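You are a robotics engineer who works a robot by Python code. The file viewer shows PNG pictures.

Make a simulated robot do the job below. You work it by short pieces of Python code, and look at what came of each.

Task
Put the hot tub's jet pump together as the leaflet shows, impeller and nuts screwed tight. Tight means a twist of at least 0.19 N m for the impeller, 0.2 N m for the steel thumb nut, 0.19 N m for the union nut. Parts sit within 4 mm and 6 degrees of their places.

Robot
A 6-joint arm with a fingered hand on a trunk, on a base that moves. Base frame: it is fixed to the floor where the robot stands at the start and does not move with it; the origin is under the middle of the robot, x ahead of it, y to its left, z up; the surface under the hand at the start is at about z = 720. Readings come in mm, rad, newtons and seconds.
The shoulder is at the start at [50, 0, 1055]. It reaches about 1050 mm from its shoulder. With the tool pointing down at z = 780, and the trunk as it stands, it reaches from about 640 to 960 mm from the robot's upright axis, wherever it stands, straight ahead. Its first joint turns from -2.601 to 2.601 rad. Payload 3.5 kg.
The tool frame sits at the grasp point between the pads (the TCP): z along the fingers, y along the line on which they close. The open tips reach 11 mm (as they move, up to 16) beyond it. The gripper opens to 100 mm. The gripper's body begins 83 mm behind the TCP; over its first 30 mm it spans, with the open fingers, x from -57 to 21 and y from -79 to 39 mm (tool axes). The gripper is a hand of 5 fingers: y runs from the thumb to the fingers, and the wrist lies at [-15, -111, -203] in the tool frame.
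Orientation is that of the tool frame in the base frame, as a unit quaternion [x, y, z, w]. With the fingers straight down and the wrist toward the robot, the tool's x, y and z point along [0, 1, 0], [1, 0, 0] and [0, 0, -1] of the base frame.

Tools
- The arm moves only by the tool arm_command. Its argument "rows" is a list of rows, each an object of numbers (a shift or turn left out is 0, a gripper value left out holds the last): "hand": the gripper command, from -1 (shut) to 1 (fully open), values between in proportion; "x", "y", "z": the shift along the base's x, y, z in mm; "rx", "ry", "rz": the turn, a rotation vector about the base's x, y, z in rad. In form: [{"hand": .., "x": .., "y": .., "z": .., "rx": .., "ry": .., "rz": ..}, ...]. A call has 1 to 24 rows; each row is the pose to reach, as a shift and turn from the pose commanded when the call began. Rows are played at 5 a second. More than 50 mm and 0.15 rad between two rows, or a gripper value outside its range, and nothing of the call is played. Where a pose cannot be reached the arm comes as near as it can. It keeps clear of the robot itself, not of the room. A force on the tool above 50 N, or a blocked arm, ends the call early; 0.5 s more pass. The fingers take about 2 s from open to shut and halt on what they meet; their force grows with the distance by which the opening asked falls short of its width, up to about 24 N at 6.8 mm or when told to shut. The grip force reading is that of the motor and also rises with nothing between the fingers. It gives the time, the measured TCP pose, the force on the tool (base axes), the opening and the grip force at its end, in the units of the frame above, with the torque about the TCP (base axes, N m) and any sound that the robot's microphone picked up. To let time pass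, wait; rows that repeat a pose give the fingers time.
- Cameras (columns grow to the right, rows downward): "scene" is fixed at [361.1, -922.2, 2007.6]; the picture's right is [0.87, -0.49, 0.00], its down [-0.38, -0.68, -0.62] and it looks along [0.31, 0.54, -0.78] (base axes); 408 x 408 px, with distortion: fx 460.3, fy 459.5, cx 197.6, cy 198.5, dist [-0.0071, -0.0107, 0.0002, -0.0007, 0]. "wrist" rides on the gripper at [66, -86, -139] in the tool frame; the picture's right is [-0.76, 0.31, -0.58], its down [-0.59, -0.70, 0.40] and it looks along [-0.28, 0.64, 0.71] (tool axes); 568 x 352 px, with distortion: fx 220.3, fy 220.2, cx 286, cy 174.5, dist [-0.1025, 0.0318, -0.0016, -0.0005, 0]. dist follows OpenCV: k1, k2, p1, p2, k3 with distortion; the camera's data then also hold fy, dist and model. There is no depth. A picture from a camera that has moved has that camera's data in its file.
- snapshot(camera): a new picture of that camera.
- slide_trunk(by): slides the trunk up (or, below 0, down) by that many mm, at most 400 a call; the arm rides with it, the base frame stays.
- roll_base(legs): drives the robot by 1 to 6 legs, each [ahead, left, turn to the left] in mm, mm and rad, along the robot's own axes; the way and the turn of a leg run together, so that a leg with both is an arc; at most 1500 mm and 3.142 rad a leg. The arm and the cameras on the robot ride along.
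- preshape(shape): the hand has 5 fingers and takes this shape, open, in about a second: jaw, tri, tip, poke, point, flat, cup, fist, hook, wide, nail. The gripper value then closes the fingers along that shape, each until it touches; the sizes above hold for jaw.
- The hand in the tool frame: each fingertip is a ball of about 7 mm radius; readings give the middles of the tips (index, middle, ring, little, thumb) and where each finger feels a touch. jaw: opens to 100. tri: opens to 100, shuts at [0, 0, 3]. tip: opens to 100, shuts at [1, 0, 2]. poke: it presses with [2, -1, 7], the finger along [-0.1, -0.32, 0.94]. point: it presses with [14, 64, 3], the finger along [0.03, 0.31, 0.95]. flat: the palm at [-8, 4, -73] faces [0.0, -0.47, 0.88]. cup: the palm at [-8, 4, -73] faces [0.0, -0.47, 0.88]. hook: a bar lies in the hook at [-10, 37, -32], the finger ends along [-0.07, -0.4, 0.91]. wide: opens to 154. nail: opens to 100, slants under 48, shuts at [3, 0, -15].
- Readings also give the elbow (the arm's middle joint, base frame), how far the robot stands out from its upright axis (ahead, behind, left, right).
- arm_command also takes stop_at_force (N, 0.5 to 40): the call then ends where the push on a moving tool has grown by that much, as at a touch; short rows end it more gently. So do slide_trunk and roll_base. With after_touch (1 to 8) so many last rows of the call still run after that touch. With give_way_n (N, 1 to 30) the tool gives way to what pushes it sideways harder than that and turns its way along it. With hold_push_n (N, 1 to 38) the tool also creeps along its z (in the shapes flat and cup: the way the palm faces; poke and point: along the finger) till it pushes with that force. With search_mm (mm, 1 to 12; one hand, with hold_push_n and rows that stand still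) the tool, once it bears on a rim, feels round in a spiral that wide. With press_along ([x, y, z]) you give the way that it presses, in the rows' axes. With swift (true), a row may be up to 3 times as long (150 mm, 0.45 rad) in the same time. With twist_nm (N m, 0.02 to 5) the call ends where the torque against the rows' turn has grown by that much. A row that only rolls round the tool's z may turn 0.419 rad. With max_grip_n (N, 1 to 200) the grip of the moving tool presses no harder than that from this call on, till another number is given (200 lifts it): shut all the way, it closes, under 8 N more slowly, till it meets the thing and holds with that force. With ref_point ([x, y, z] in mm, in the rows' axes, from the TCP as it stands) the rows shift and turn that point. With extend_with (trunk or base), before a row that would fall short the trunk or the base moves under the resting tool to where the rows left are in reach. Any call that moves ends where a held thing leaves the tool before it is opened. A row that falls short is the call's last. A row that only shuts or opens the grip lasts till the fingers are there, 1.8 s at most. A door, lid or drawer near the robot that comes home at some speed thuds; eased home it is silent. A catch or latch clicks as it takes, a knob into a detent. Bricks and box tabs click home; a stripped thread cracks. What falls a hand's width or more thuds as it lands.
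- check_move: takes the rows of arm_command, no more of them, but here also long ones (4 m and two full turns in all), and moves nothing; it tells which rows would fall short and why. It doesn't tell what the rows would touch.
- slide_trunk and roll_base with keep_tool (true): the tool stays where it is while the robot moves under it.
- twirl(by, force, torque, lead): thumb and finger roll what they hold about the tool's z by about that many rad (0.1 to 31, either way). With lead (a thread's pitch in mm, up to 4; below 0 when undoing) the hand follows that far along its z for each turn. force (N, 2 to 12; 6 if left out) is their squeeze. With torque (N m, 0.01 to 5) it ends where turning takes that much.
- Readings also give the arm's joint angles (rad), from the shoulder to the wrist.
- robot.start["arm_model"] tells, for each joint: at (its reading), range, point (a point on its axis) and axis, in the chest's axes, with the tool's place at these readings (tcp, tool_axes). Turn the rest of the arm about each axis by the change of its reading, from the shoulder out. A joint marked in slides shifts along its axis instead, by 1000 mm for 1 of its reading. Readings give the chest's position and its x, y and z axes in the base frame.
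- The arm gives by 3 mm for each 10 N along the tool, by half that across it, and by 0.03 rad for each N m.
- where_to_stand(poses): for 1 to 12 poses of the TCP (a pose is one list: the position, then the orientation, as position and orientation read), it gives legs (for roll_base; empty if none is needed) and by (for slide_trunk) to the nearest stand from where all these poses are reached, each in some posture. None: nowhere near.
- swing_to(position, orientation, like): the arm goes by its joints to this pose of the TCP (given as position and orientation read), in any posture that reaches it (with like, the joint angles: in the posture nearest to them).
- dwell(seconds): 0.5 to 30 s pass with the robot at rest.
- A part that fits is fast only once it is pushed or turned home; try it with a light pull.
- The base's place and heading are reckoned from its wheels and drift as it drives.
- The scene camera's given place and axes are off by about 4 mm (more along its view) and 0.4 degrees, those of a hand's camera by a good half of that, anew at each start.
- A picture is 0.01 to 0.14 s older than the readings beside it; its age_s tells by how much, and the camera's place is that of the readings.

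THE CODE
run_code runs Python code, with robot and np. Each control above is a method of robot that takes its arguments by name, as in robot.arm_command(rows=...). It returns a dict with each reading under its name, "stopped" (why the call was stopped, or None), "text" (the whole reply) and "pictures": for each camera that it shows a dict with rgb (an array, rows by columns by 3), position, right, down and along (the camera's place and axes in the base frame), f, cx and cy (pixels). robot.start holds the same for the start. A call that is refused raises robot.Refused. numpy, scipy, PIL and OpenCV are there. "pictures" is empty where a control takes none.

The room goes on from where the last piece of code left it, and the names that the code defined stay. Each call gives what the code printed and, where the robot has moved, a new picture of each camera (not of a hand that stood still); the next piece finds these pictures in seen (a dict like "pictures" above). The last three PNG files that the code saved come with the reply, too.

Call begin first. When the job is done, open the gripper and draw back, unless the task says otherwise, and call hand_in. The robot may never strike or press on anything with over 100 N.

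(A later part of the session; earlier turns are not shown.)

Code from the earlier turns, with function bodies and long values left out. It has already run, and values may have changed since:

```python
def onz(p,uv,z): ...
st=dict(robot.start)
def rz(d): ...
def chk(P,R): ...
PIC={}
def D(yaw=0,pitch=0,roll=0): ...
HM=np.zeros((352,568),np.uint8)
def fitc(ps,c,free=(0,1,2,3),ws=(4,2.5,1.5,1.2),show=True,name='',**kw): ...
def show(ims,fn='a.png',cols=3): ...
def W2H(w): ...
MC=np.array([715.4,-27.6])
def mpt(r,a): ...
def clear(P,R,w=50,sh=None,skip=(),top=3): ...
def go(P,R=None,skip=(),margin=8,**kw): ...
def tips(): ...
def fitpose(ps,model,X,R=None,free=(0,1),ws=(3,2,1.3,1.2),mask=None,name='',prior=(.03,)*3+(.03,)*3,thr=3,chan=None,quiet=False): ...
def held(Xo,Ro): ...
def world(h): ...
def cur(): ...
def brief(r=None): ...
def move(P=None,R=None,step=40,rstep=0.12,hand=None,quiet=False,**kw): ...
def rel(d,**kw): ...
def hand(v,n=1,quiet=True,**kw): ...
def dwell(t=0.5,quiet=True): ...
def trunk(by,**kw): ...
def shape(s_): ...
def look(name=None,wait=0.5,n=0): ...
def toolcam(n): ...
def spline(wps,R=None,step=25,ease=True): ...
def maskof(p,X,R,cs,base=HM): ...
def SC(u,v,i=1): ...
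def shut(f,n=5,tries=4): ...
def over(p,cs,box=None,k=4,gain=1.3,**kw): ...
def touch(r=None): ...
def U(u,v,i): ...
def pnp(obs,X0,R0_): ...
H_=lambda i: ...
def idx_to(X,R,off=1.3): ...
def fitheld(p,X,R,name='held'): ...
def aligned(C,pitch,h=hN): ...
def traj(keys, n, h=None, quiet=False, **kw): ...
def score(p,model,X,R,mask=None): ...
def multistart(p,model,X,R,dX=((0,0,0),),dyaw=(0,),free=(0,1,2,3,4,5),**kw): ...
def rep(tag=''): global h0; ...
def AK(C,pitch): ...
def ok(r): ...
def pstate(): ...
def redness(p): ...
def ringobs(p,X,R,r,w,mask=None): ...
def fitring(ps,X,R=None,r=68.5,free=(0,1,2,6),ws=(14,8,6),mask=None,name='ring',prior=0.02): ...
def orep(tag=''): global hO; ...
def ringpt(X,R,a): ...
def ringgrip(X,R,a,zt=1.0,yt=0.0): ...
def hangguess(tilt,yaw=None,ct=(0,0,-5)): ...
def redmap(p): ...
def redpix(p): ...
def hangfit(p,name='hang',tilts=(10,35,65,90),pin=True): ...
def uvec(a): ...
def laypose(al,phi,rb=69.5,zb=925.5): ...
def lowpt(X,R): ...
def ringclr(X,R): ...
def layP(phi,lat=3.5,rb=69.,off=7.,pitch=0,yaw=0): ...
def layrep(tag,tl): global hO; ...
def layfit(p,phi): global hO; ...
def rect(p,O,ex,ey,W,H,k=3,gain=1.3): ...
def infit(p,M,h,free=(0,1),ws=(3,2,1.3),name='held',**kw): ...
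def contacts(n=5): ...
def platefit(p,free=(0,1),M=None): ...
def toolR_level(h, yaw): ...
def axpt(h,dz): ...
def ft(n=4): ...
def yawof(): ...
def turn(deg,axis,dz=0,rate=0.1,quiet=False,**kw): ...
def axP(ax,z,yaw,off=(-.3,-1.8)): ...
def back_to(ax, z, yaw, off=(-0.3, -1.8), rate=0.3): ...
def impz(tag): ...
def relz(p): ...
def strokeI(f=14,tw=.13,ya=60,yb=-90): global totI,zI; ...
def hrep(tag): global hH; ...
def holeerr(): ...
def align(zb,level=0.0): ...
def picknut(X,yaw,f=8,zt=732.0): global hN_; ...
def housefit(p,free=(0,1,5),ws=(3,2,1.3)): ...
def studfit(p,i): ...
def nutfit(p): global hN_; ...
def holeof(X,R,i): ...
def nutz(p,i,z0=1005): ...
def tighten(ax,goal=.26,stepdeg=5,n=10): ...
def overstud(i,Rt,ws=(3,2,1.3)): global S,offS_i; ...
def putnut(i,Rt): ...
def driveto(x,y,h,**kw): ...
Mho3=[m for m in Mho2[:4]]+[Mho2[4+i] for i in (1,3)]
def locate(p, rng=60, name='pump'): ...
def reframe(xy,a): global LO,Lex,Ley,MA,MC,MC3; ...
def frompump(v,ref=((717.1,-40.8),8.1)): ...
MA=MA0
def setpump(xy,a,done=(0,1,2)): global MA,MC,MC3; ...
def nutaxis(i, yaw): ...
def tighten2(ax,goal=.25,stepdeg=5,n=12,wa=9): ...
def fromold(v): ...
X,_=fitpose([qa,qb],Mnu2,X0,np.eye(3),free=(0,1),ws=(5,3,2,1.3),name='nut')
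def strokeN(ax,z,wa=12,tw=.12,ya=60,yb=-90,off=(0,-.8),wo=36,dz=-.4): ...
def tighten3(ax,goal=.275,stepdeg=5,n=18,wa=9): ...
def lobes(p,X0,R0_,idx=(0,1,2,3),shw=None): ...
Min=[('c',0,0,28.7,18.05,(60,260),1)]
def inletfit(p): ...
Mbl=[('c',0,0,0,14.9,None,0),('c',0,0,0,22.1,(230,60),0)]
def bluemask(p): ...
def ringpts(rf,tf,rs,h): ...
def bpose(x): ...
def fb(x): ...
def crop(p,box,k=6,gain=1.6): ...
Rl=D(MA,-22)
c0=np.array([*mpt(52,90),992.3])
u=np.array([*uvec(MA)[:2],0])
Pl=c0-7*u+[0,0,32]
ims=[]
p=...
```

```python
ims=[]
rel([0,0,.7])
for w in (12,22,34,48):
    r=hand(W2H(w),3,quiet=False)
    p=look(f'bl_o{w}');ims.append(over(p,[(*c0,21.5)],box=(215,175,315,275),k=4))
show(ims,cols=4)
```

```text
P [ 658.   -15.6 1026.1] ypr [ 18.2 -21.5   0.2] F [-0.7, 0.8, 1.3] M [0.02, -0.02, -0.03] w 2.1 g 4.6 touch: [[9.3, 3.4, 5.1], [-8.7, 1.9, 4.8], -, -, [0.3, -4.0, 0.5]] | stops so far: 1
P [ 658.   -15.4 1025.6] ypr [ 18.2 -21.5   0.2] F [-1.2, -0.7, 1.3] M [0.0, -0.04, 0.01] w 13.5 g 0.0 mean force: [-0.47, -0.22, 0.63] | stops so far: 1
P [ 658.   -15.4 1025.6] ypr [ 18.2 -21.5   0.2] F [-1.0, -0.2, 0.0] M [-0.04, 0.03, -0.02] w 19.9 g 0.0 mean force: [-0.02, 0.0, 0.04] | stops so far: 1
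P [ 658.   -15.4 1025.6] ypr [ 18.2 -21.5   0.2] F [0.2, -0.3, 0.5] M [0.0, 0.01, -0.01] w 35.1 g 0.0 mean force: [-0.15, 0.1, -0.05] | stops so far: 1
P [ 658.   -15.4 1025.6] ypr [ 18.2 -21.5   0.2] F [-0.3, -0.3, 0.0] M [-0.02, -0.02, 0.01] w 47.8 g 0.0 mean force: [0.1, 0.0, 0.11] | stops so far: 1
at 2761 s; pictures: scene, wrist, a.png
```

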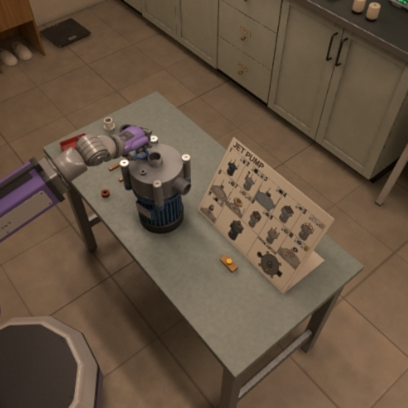

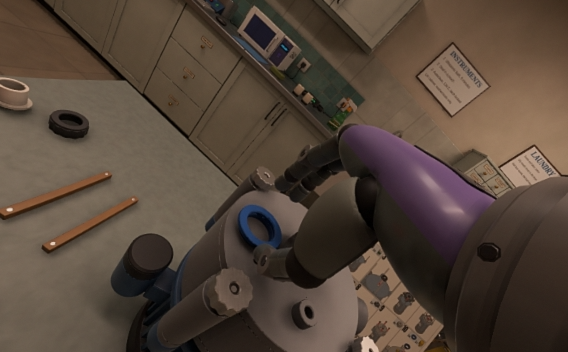

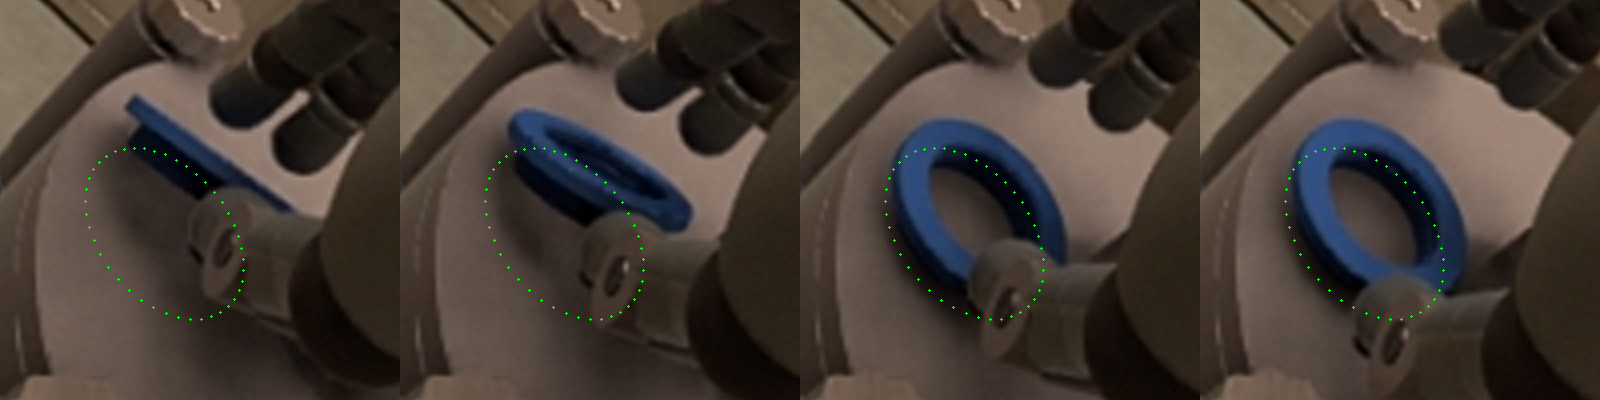

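```python
rel([0,0,25],step=10)
hand(W2H(62),2)
go([c0[0],c0[1],1060],D(MA),skip=('motor',))
p1=look('bl_f1')
go([c0[0]+10,c0[1]-55,1062],D(MA+10),skip=('motor',))
p2=look('bl_f2')
Xb,Rb=fitpose([p1,p2],Mbl,[c0[0],c0[1],1002.3],rz(MA),free=(0,1,2),ws=(4,2,1.3),mask=HM,name='ring')
for q in (p1,p2):
    fitpose(q,Mbl,Xb,rz(MA),free=(0,1),ws=(2,1.3),mask=HM,name='ring1');inletfit(q)
print(Min)
show([over(q,[(*Xb,21.5),(*Xb,14.7),(*MC,1020.5,18.1),(*MC,1020.5,22),(Xb[0],Xb[1],992.3,17)],size=700) for q in (p1,p2)],cols=2)
```

```text
P [ 658.   -15.3 1050.4] ypr [ 18.2 -21.5   0.2] F [0.0, -0.9, -0.2] M [-0.02, -0.02, -0.03] w 47.8 g 0.1 stops so far: 1
P [ 664.4  -13.7 1059.5] ypr [17.9 -0.1 -0.1] F [-1.0, 0.5, 0.1] M [-0.03, -0.01, 0.01] w 61.1 g 0.1 stops so far: 1
P [ 674.1  -68.9 1061.8] ypr [27.9 -0.   0. ] F [0.8, 0.2, 0.6] M [-0.01, -0.01, -0.02] w 61.1 g 0.0 stops so far: 1
ring X [ 661.09  -11.05 1002.29] axis [0. 0.] yaw 17.9 n [125, 122] med 0.21
ring1 X [ 660.9   -11.15 1002.29] axis [0. 0.] yaw 17.9 n [125] med 0.19
lid X [680.94 -62.46 992.3 ] axis [0. 0.] yaw 17.9 n [122] med 0.18
mouth X [680.94 -62.46 992.3 ] axis [0. 0.] yaw 17.9 n [0] med 0.0
ring1 X [ 661.42  -11.11 1002.29] axis [0. 0.] yaw 17.9 n [125] med 0.19
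lid X [681.45 -62.57 992.3 ] axis [0. 0.] yaw 17.9 n [108] med 0.17
mouth X [680.76 -62.39 992.3 ] axis [0. 0.] yaw 17.9 n [50] med 0.1
[('c', 0, 0, 28.7, 18.05, (60, 260), 1)]
at 2766 s; pictures: scene, wrist, a.png
```

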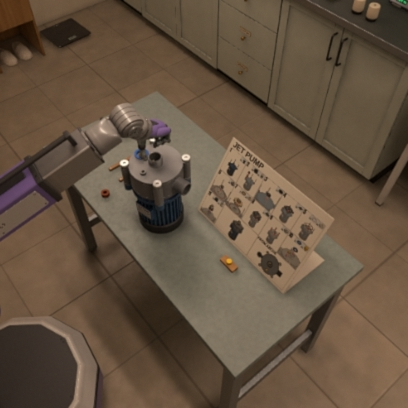

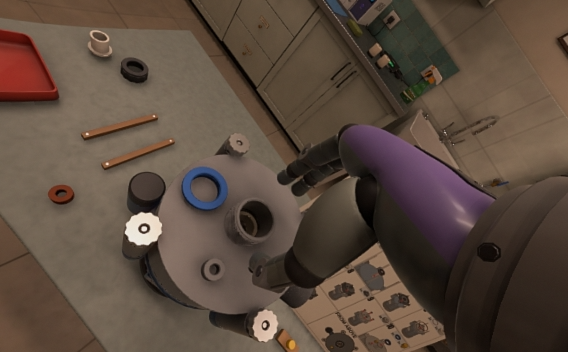

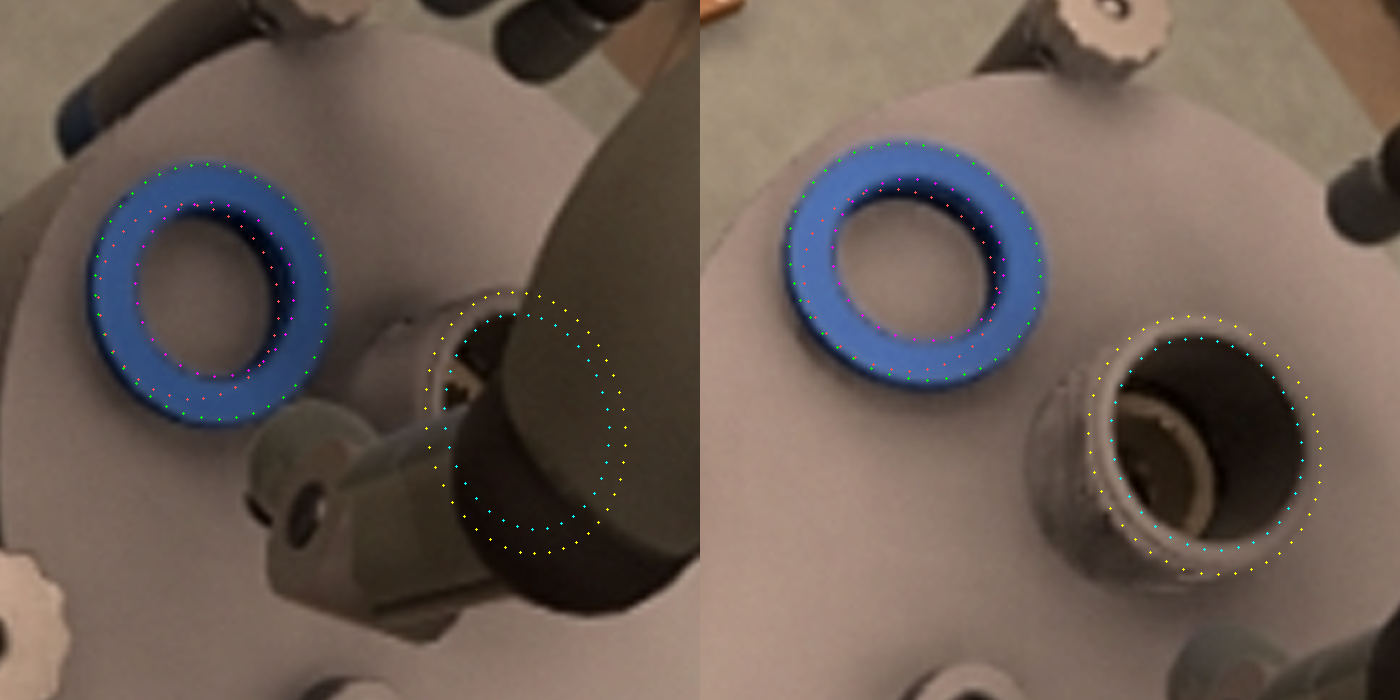

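```python
V=[p2]
for dx,dy,z,yw in ((0,-20,1062,MA-15),(-10,-25,1062,MA+45),(15,-30,1075,MA)):
    go([MC[0]+dx,MC[1]+dy,z],D(yw),skip=('motor',),quiet=True);V.append(look(f'inl_{len(V)}'))
ci=fitc(V,[681,-62.5,1020.8,18],ws=(2.5,1.5,1.2),name='inner',mask=HM,pol=1)
co=fitc(V,[*ci[:3],21.2],free=(0,1,3),ws=(1.5,1.2),name='outer',mask=HM)
cb=fitc(V,[*Xb,14.8],ws=(2,1.2),name='ring inner',mask=HM)
cbo=fitc(V,[*cb[:3],21.8],free=(0,1,3),ws=(1.5,1.2),name='ring outer',mask=HM,arc='far')
for q in V:
    fitc(q,ci,free=(0,1),ws=(1.5,1.2),name='inner1',mask=HM,pol=1);fitpose(q,Mho3[:1],[*MC,992.3],rz(MA),free=(0,1),ws=(3,2,1.3),mask=HM,name='lid')
show([over(q,[ci,co],size=500,pad=12) for q in V],cols=2)
```

```text
inner [ 680.74  -62.35 1020.47   17.94] n [73, 67, 68, 66] med 0.25
outer [ 681.28  -62.73 1020.47   20.91] n [40, 46, 36, 55] med 0.2
ring inner [ 661.34  -10.7  1001.89   14.76] n [58, 64, 45, 51] med 0.35
ring outer [ 661.08  -11.47 1001.89   22.7 ] n [45, 51, 38, 51] med 0.22
inner1 [ 680.92  -62.47 1020.47   17.94] n [73] med 0.11
lid X [681.45 -62.57 992.3 ] axis [0. 0.] yaw 17.9 n [108] med 0.17
inner1 [ 681.02  -61.96 1020.47   17.94] n [75] med 0.12
lid X [681.59 -62.47 992.3 ] axis [0. 0.] yaw 17.9 n [124] med 0.3
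inner1 [ 680.34  -62.12 1020.47   17.94] n [68] med 0.11
lid X [680.82 -61.9  992.3 ] axis [0. 0.] yaw 17.9 n [94] med 0.11
inner1 [ 680.48  -62.97 1020.47   17.94] n [74] med 0.13
lid X [681.25 -63.12 992.3 ] axis [0. 0.] yaw 17.9 n [150] med 0.33
at 2773 s; pictures: scene, wrist, a.png
```

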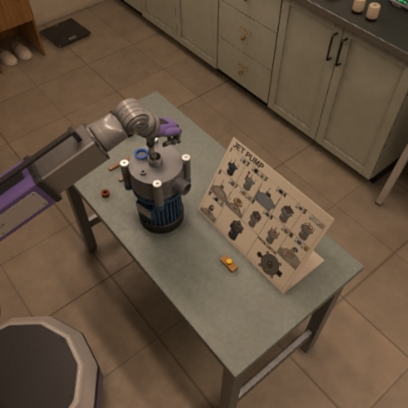

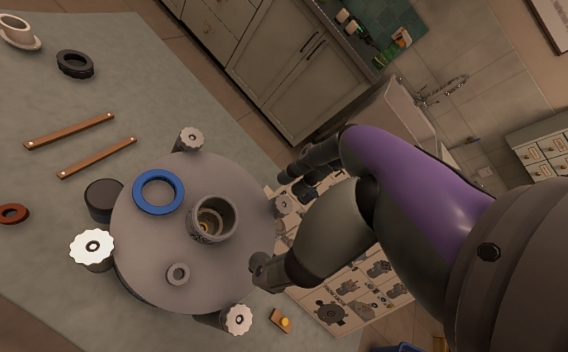

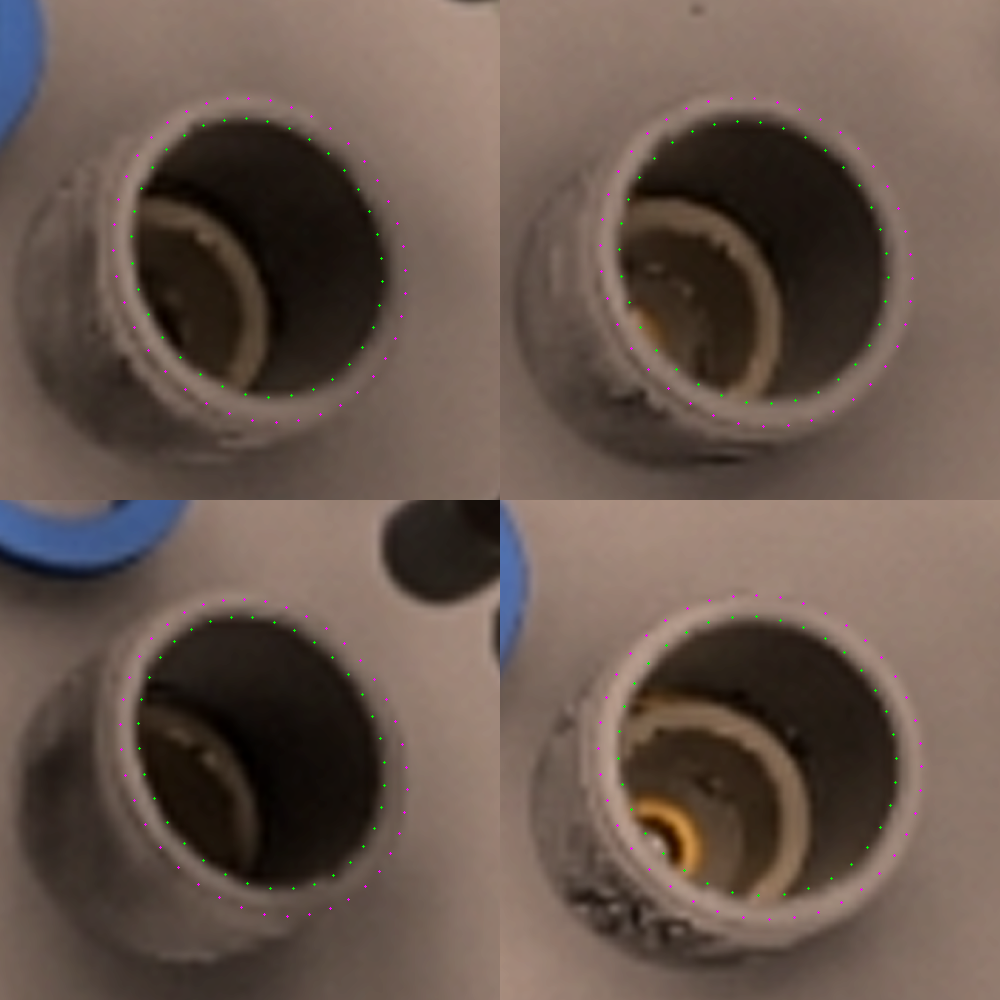

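```python
AXi=np.array([680.8,-62.4]);setpump((681.1,-62.5),MA,done=(0,1,2,3))
Xb=np.array([661.1,-11.1,1002.1])
P,R=axP(Xb,1045,MA,off=(-.3,-3.3));go(P,R,skip=('motor',),quiet=True)
hand(W2H(56),2,max_grip_n=200)
P[2]=1012;move(P,R,step=12)
p=look('bl_g0');Xq,_=fitpose(p,Mbl,Xb,rz(MA),free=(0,1),ws=(2,1.3),mask=HM,name='ring');print(held(Xq,np.eye(3))[0])
P[2]=1002;r=move(P,R,step=1.5,stop_at_force=2);print(touch())
p=look('bl_g1')
show([over(p,[(*Xb,22)],size=600,pad=25)])
```

```text
P [ 664.2   -9.9 1012.3] ypr [17.9  0.   0. ] F [0.2, -0.2, -0.2] M [-0.04, 0.0, -0.03] w 57.0 g 0.0 stops so far: 1
ring X [ 662.08  -11.93 1002.1 ] axis [0. 0.] yaw 17.9 n [80] med 0.21
[-1.19 -2.58 10.27]
P [ 664.1   -9.5 1002.3] ypr [17.9 -0.  -0. ] F [0.8, -0.1, 2.9] M [-0.04, 0.11, 0.01] w 56.9 g 0.0 stops so far: 1
at 2779 s; pictures: scene, wrist, a.png
```

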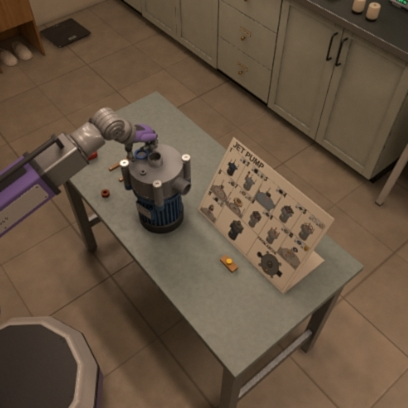

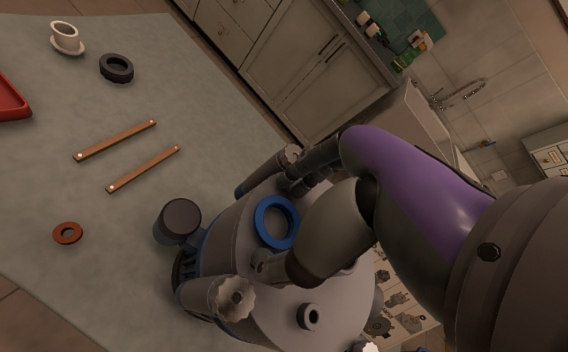

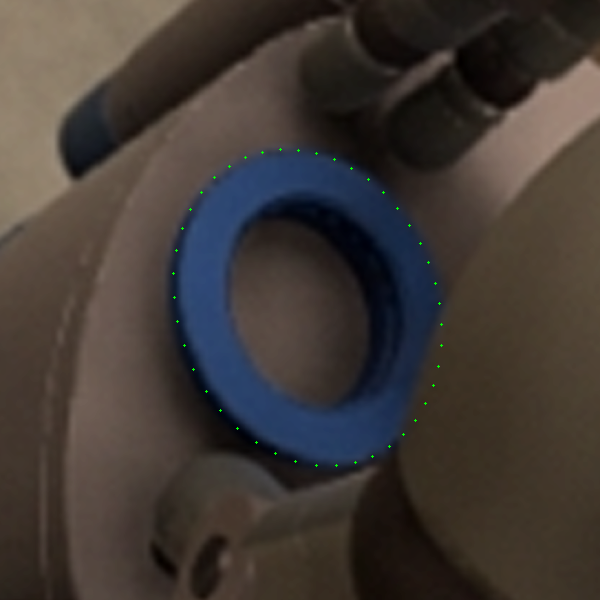

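```python
rel([0,0,1.3]);ft(2)
r=shut(6);print(touch());cc=contacts(3)
rel([0,0,8],step=4);rel([0,0,32],step=8);print(touch())
p=look('bl_h1')
hB=infit(p,Mbl,(np.array([-.3,-3.3,1.5]),np.diag([1,-1,-1.])),free=(0,1,2,3,4),mask=HM)
hB0=infit(p,Mbl,(np.array([-.3,-3.3,1.5]),np.diag([1,-1,-1.])),free=(0,1),mask=HM)
cc=contacts(4)
X,Rr=world(hB0)
show([over(p,[(*X,22),(*X,14.8)],size=600,pad=25)])
```

```text
P [ 664.1   -9.1 1003.9] ypr [17.9 -0.1 -0.1] F [-1.4, -0.5, 2.6] M [-0.02, 0.09, 0.01] w 57.1 g 0.2 stops so far: 1
F [-0.45 -0.55  3.54] M [ 0.    0.15 -0.01]
P [ 664.2   -8.8 1004. ] ypr [17.9 -0.1 -0.1] F [0.2, -0.1, 2.8] M [-0.02, 0.05, -0.01] w 28.2 g 6.3 mean force: [0.49, 0.1, 4.08] | touch: [[7.1, 11.3, 2.4], [-8.5, 15.6, 3.7], -, -, [-0.1, -25.1, 2.9]] | stops so far: 1
[[7.1, 11.3, 2.4], [-8.5, 15.6, 3.7], -, -, [-0.1, -25.1, 2.9]]
numpy/_core/fromnumeric.py:3860: RuntimeWarning: Mean of empty slice.
  return _methods._mean(a, axis=axis, dtype=dtype,
numpy/_core/_methods.py:144: RuntimeWarning: invalid value encountered in scalar divide
  ret = ret.dtype.type(ret / rcount)
Traceback (most recent call last):
  File "code259", line 2, in <module>
    r=shut(6);print(touch());cc=contacts(3)
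                                ~~~~~~~~^^^
  File "code147", line 12, in contacts
    A=np.mean(A,0);M_=np.c_[2*A[:,:2],np.ones(3)];s_=np.linalg.solve(M_,(A[:,:2]**2).sum(1));print('contacts',A.round(1).tolist(),'centre',s_[:2].round(2),'r',np.sqrt(s_[2]+s_[0]**2+s_[1]**2).round(2));return s_[:2]
                              ~^^^^^^
IndexError: invalid index to scalar variable.
at 2785 s; pictures: scene, wrist
```

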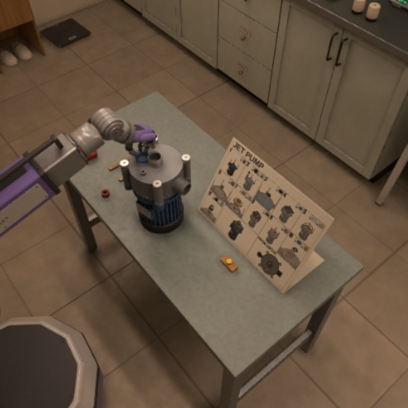

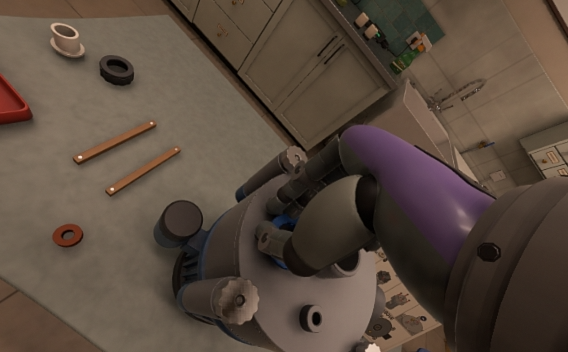

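```python
print(st['text'])
p=look('bl_g2');s=robot.snapshot(camera='scene')['pictures']['scene']
show([over(p,[(*Xb,22)],size=700,pad=30),crop(s,(115,115,185,185),10)],cols=2)
print(PIC['bl_g1']['tips'])
```

```text
time: 2784.7
position: [664.9, -6.2, 1003.3]
orientation: [0.589, 0.808, 0.004, 0.003]
ft_force: [-2.3, 7.1, 2.7]
mean force: [-1.74, 6.33, 2.21]
moment: [0.01, -0.05, -0.01]
gripper_width: 18.8
grip_force: 6.1
shape: tri
fingertips: [[7.7, 5.4, 2.0], [-9.0, 11.0, 3.2], [-23.0, -20.4, -56.3], [-30.9, -17.0, -62.7], [6.0, -17.6, 1.6]]
touch: [-, [-9.8, 8.8, 3.2], -, -, [3.4, -16.0, 2.8]]
joint angles: [-0.12, 1.803, 0.0, 0.079, 0.141, -1.161, -0.225]
elbow: [461.2, -67.1, 1184.7]
trunk travel left (down, up): [-573.0, 137.0]
robot x, y, heading: [-33.3, -108.2, -0.02]
stands out: [743.0, 318.0, 312.0, 310.0]
chest position: [-30.1, -109.3, 1076.6]
chest axes: [[0.9998, -0.0201, -0.0004], [0.0201, 0.9998, -0.0015], [0.0005, 0.0015, 1.0]]
stops so far: 1
[[  9.5  35.    4.5]
 [ -9.1  35.5   3.3]
 [-23.6 -16.1 -41.2]
 [-33.  -15.7 -47.9]
 [  0.  -36.4   3.5]]
at 2785 s; pictures: scene, wrist, a.png
```

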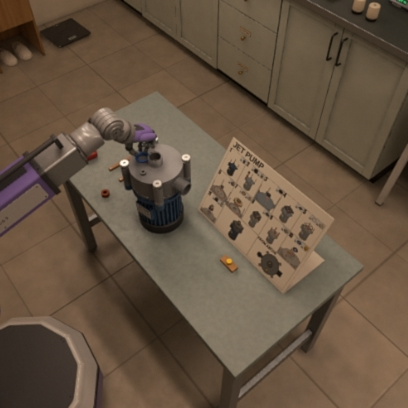

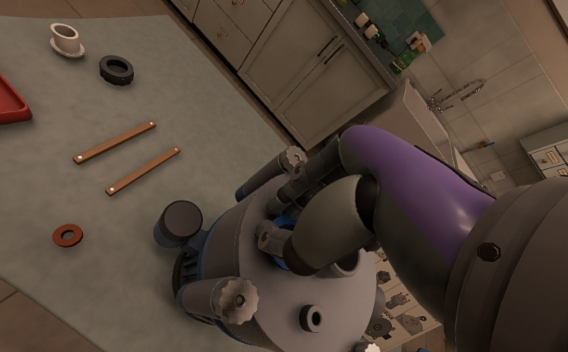

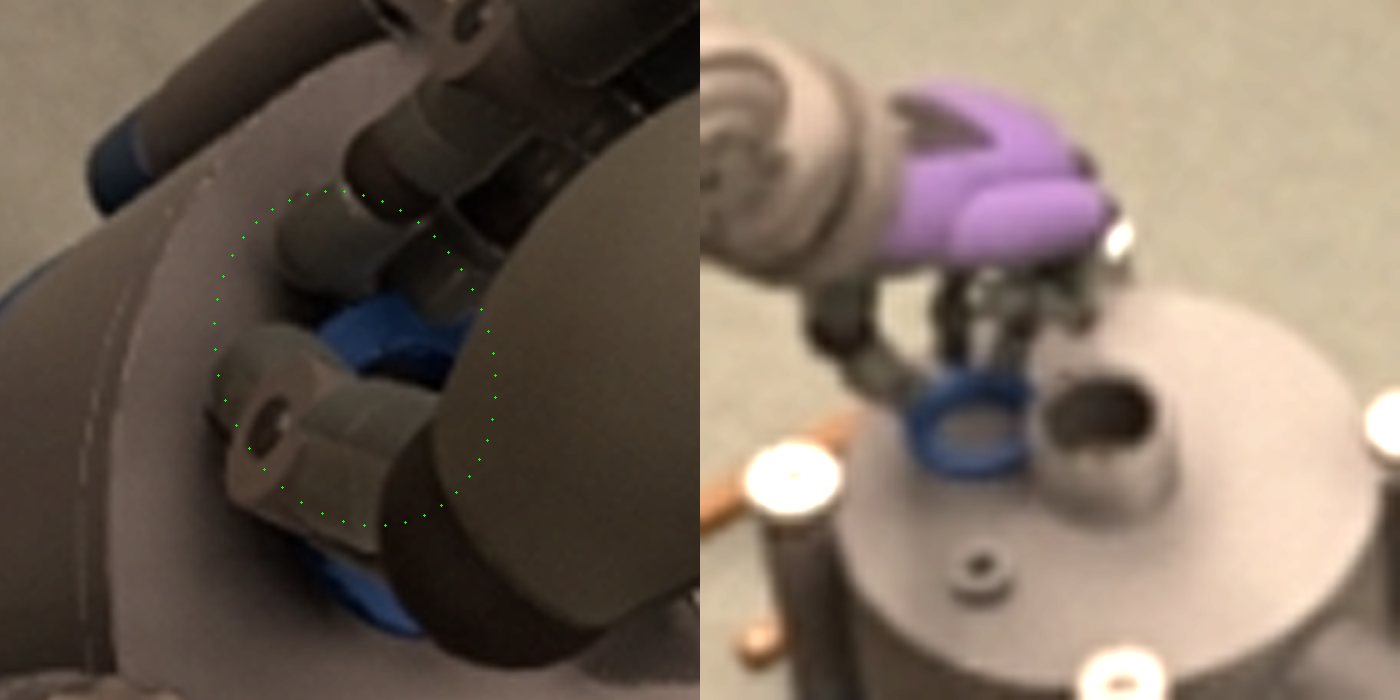

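```python
hand(W2H(44),3,max_grip_n=200,quiet=False)
rel([0,0,6],step=3);rel([0,0,45],step=12)
hand(W2H(60),2)
go([MC[0]-15,MC[1]-10,1060],D(MA+10),skip=('motor',),quiet=True)
p1=look('bl_f3')
bm=bluemask(p1);m=(bm>.5)&(HM==0);m[:120]=0;m[:,330:]=0;m[:,:140]=0;ys,xs=np.nonzero(m);X0=onz(p1,np.array([np.median(xs),np.median(ys)]),1002);print(X0,len(xs))
Xb,Rb=fitpose(p1,Mbl,[X0[0],X0[1],1002.2],rz(MA),free=(0,1),ws=(6,4,2,1.3),mask=HM,name='ring');inletfit(p1)
d=Xb[:2]-MC;print(np.linalg.norm(d),np.degrees(np.arctan2(d[1],d[0])))
show([over(p1,[(*Xb,22),(*Xb,14.8),(*AXi,1020.4,18)],size=700)])
```

```text
P [ 663.9   -6.4 1004.1] ypr [17.9 -0.3 -0.1] F [-0.6, 0.5, 0.9] M [-0.02, 0.01, 0.01] w 43.2 g 0.1 mean force: [-0.84, 2.03, 1.62] | stops so far: 1
P [ 664.    -6.8 1010. ] ypr [17.9 -0.3 -0.1] F [-0.6, -0.2, 0.6] M [-0.02, 0.0, 0.03] w 43.2 g 0.0 stops so far: 1
P [ 664.1   -9.7 1054.9] ypr [17.9 -0.3 -0.1] F [0.1, 0.0, 0.5] M [-0.02, 0.0, 0.0] w 43.2 g 0.1 stops so far: 1
[ 639.83  -46.24 1002.  ] 923
ring X [ 637.08  -45.61 1002.2 ] axis [0. 0.] yaw 17.9 n [49] med 0.34
lid X [682.1  -63.06 992.3 ] axis [0. 0.] yaw 17.9 n [99] med 0.14
mouth X [681.42 -62.67 992.3 ] axis [0. 0.] yaw 17.9 n [49] med 0.08
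47.145017774128306 159.01002350151748
at 2792 s; pictures: scene, wrist, a.png
```

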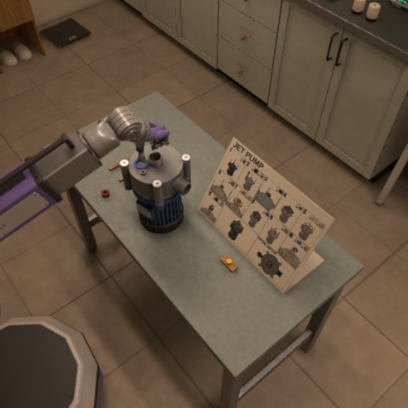

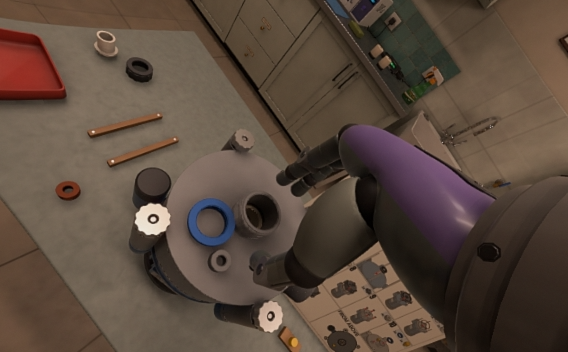

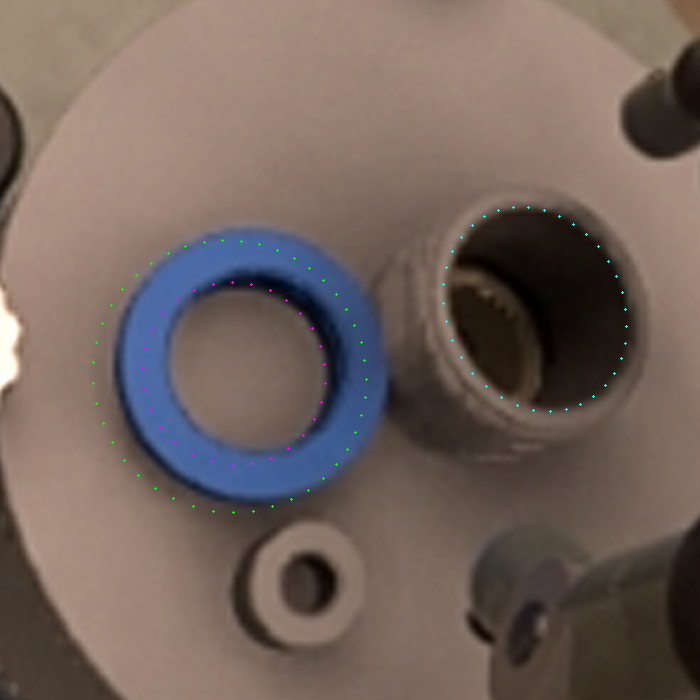

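```python
Xb,Rb=fitpose(p1,Mbl,[641,-47.5,1002.2],rz(MA),free=(0,1),ws=(3,2,1.3),mask=HM,name='ring')
go([Xb[0],Xb[1],1075],D(MA),skip=('motor',),quiet=True)
shape('poke');print(st['fingertips'],st['gripper_width'])
p=look('poke0');s=robot.snapshot(camera='scene')['pictures']['scene']
show([crop(p,(150,100,400,350),3),crop(s,(105,95,190,180),9)],cols=2)
```

```text
ring X [ 641.49  -45.65 1002.2 ] axis [0. 0.] yaw 17.9 n [129] med 0.24
[[2.8, 6.0, 1.2], [-9.2, -7.2, -26.1], [-24.7, -14.8, -35.9], [-36.2, -13.1, -41.3], [11.1, 1.5, -37.0]] 0.0
at 2795 s; pictures: scene, wrist, a.png
```

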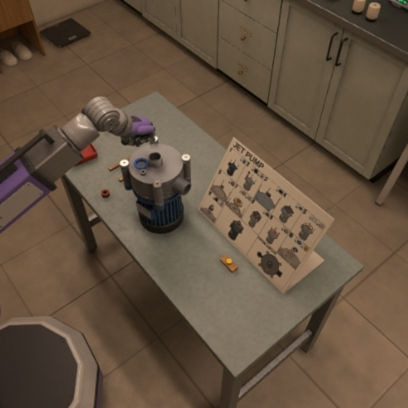

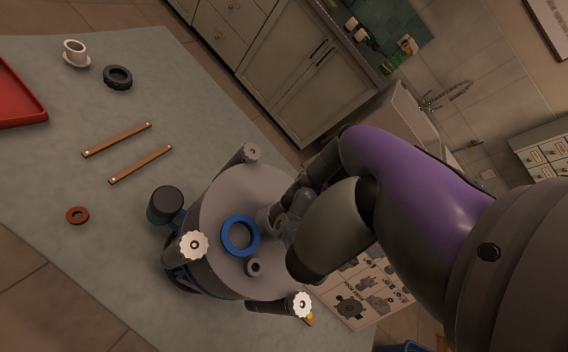

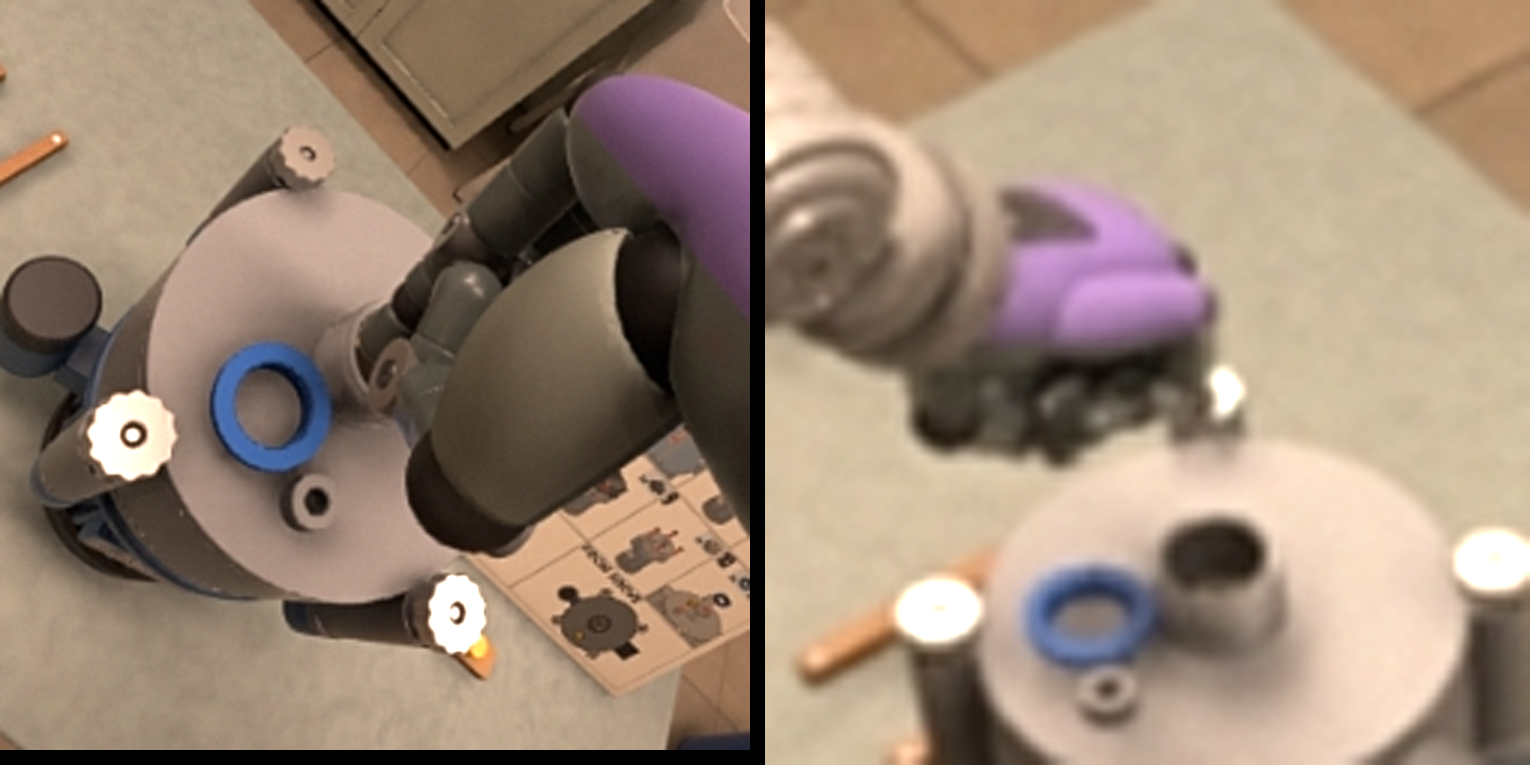

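```python
Rk=D(45);b=np.array(st['fingertips'][0])
def ballP(X): return np.array(X,float)-Rk@b
S=Xb[:2]+4*np.array([np.cos(np.radians(120)),np.sin(np.radians(120))])
move(ballP([*S,1035]),Rk,step=15,quiet=True)
r=move(ballP([*S,1001.8]),Rk,step=3,stop_at_force=2.5);print(tips()[0],touch())
p=look('poke1');ims=[crop(p,(200,140,340,280),4)]
if not r['stopped']:
    T=np.array(mpt(54,90))[:2]
    for Q in ([641,-28],[649,-17],T+7.8*np.array([np.cos(np.radians(25)),np.sin(np.radians(25))])):
        r=move(ballP([*Q,1001.8]),Rk,step=3,stop_at_force=3)
        if r['stopped']: break
    p=look('poke2');ims.append(crop(p,(200,140,340,280),4))
show(ims)
```

```text
P [ 641.5  -45.4 1001.5] ypr [45. -0. -0.] F [1.0, 0.9, 0.0] M [-0.05, 0.0, 0.0] w 0.0 g 0.1 stops so far: 1
[ 640.42  -41.92 1001.47] 
P [ 643.3  -30.9 1001.6] ypr [45.1 -0.   0. ] F [-0.4, 0.7, -1.1] M [0.0, -0.03, 0.03] w 0.0 g 0.0 stops so far: 1
P [ 650.7  -19.8 1001.7] ypr [45. -0.  0.] F [-0.7, 0.1, 0.2] M [-0.02, 0.01, -0.01] w 0.0 g 0.1 stops so far: 1
P [ 673.6  -10.9 1001.5] ypr [45.1 -0.   0. ] F [0.3, 0.1, -0.5] M [0.0, 0.0, 0.01] w 0.0 g 0.0 stops so far: 1
at 2805 s; pictures: scene, wrist, a.png
```

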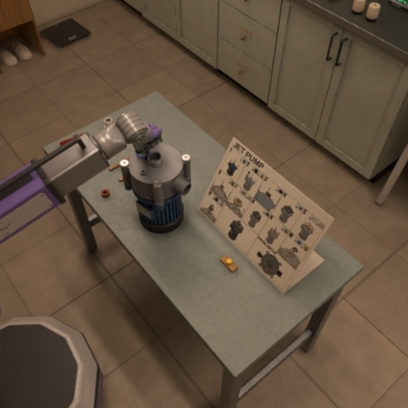

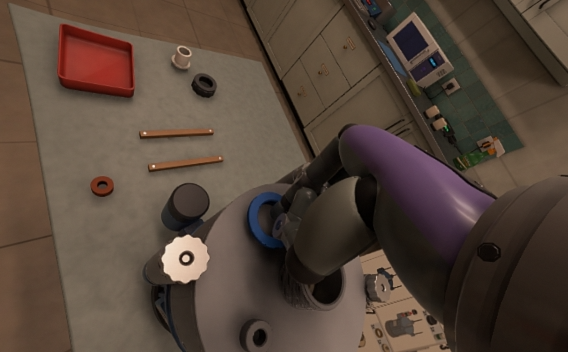

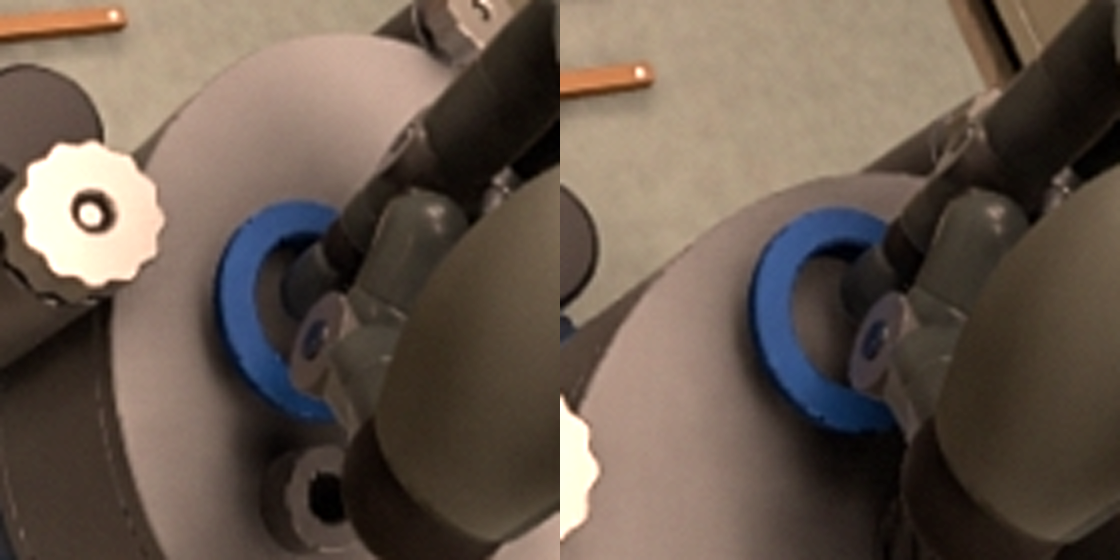

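```python
move(ballP([*T,1001.8]),Rk,step=3,quiet=True);rel([0,0,15],step=5,quiet=True);rel([0,0,50],step=15,quiet=True)
move([T[0],T[1]-20,1065],D(MA),quiet=True)
shape('tri');hand(W2H(58),4,max_grip_n=200)
p=look('bl_f4')
Xb,Rb=fitpose(p,Mbl,[T[0],T[1],1002.2],rz(MA),free=(0,1),ws=(4,3,2,1.3),mask=HM,name='ring');inletfit(p)
P,R=axP(Xb,1040,MA,off=(0,-1.5));move(P,R,quiet=True)
P[2]=1008;move(P,R,step=8)
p=look('bl_g3');Xq,_=fitpose(p,Mbl,Xb,rz(MA),free=(0,1),ws=(3,2,1.3),mask=HM,name='ring');print(held(Xq,np.eye(3))[0],st['fingertips'])
show([over(p,[(*Xq,22),(*Xq,14.8)],size=600,pad=25)])
```

```text
ring X [ 667.47  -11.52 1002.2 ] axis [0. 0.] yaw 17.9 n [121] med 0.17
lid X [681.88 -63.07 992.3 ] axis [0. 0.] yaw 17.9 n [116] med 0.16
mouth X [681.25 -62.87 992.3 ] axis [0. 0.] yaw 17.9 n [19] med 0.08
P [ 669.   -10.8 1007.6] ypr [17.9  0.   0. ] F [0.0, 0.5, 0.1] M [0.0, 0.02, 0.01] w 59.2 g 0.1 stops so far: 1
ring X [ 668.09  -11.38 1002.2 ] axis [0. 0.] yaw 17.9 n [75] med 0.22
[-0.35 -1.15  5.21] [[9.0, 35.7, 3.5], [-8.6, 35.8, 3.4], [-23.8, -15.8, -40.6], [-33.7, -15.7, -49.2], [0.2, -36.9, 2.0]]
at 2816 s; pictures: scene, wrist, a.png
```

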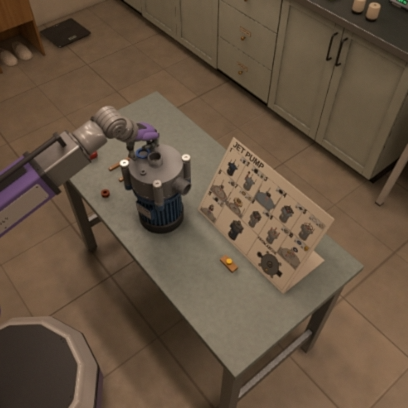

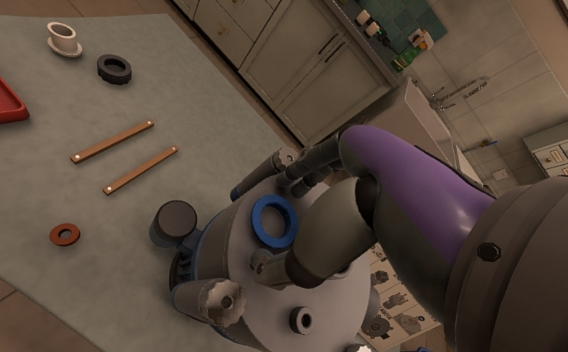

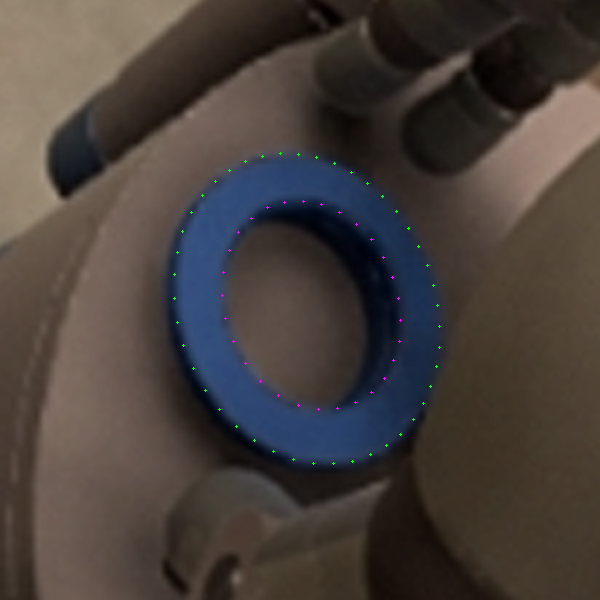

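```python
hand(W2H(49),3);P=cur()[0].copy();P[2]=1004.6;move(P,step=1);ft(2)
r=hand(W2H(43),3,quiet=False,max_grip_n=6)
r=hand(W2H(37),4,quiet=False,max_grip_n=6);print(st['fingertips'])
r=dwell(.5);brief(r)
p=look('bl_g4',wait=0)
show([over(p,[(*Xq,22),(*Xq,14.8)],size=600,pad=25)])
```

```text
P [ 669.2  -10.5 1004.6] ypr [17.9  0.1  0. ] F [0.5, 0.8, -0.1] M [-0.03, 0.01, 0.02] w 48.6 g 0.1 stops so far: 1
F [-0.12 -0.12  0.02] M [-0.01 -0.03 -0.01]
P [ 669.2  -10.5 1004.7] ypr [17.9  0.1  0. ] F [-0.2, -0.1, 0.1] M [0.03, -0.01, 0.02] w 44.2 g 0.0 mean force: [-0.02, 0.07, -0.05] | stops so far: 1
P [ 669.3  -10.4 1004.7] ypr [17.9  0.1  0. ] F [-0.6, 0.3, 0.5] M [0.02, 0.07, -0.02] w 36.9 g 3.8 mean force: [0.24, -0.06, 0.27] | touch: [[6.0, 21.2, 4.2], [-6.6, 21.7, 4.1], -, -, [-0.6, -21.0, 4.7]] | stops so far: 1
[[8.6, 26.3, 3.2], [-9.2, 27.0, 4.5], [-22.5, -19.4, -51.9], [-31.7, -17.7, -61.1], [0.0, -26.7, 2.7]]
P [ 669.3  -10.4 1004.8] ypr [17.9  0.1  0. ] F [0.2, 0.3, -0.2] M [0.0, 0.02, -0.01] w 39.5 g 5.8 mean force: [0.31, 0.57, 0.69] | touch: [[5.8, 21.0, 3.9], [-7.3, 21.5, 2.4], -, -, [-0.1, -21.0, 3.2]] | stops so far: 1
at 2822 s; pictures: scene, wrist, a.png
```

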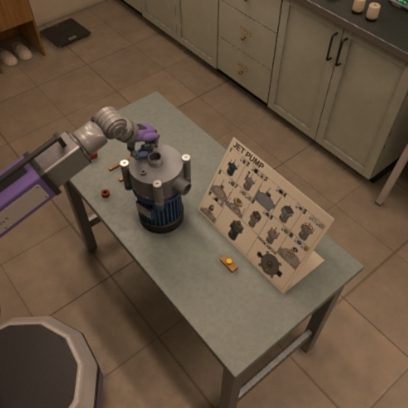

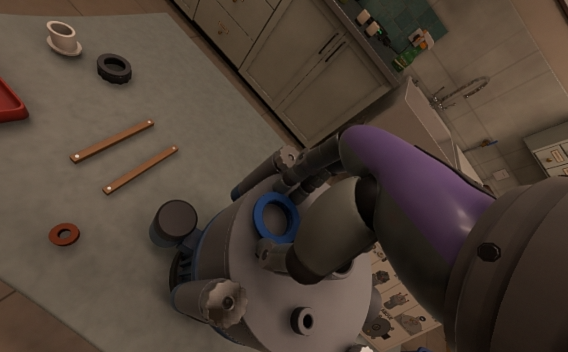

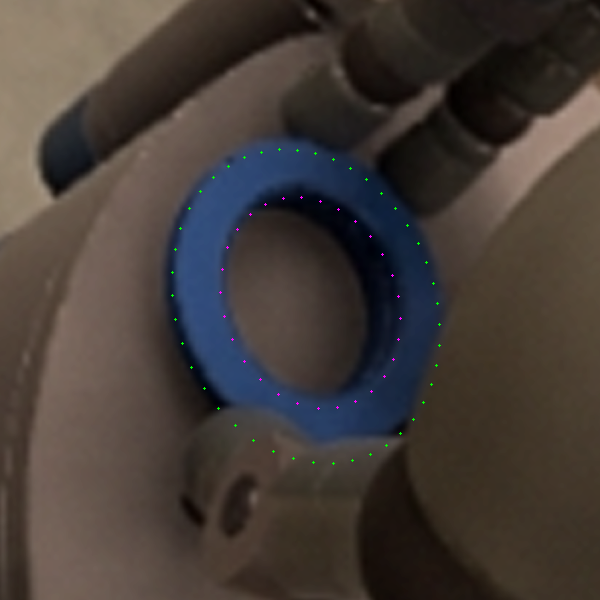

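```python
rel([0,0,8],step=4,quiet=True);rel([0,0,29],step=10);print(touch())
F3=np.diag([1,-1,-1.])
p=look('bl_h1')
hB=infit(p,Mbl,(np.array([-.3,.5,2.5]),F3),free=(0,1,2,3,4),mask=HM)
hB0=infit(p,Mbl,(np.array([-.3,.5,2.5]),F3),free=(0,1),mask=HM)
P=cur()[0].copy();P[:2]=AXi+[8,-22];move(P,step=10);print(touch())
p=look('bl_h2')
hB=infit(p,Mbl,(np.array([-.3,.5,2.5]),F3),free=(0,1,2,3,4),mask=HM)
hB0=infit(p,Mbl,(np.array([-.3,.5,2.5]),F3),free=(0,1),mask=HM)
a,b_=inletfit(p)
X,Rr=world(hB0)
show([over(p,[(*X,22),(*X,14.8),(b_[0],b_[1],1020.6,18)],size=700,pad=15)])
```

```text
P [ 669.1  -12.3 1042. ] ypr [17.9  0.1  0. ] F [-0.1, 0.3, -0.6] M [0.04, 0.0, 0.0] w 38.7 g 3.7 touch: [[6.3, 19.8, 4.2], [-7.4, 20.8, 4.4], -, -, [0.4, -21.8, 7.0]] | stops so far: 1
[[6.3, 19.8, 4.2], [-7.4, 20.8, 4.4], -, -, [0.4, -21.8, 7.0]]
held [-0.4   3.17  7.86] axis [-15.8  -1.9]
held [-1.45  1.89  2.5 ] axis [0. 0.]
P [ 668.8  -11.7 1042.3] ypr [17.9  0.1  0. ] F [-1.2, 0.1, -0.1] M [-0.03, -0.01, 0.0] w 37.2 g 0.0 stops so far: 1 | stopped in row 1: the held thing left the tool; the commanded pose is now the measured one

held [  8.53 -17.26 -24.01] axis [-5.4 10.5]
held [-1.45 -0.51  2.5 ] axis [0. 0.]
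lid X [682.07 -63.35 992.3 ] axis [0. 0.] yaw 17.9 n [101] med 0.1
mouth X [682.07 -63.35 992.3 ] axis [0. 0.] yaw 17.9 n [0] med 0.0
at 2826 s; pictures: scene, wrist, a.png
```

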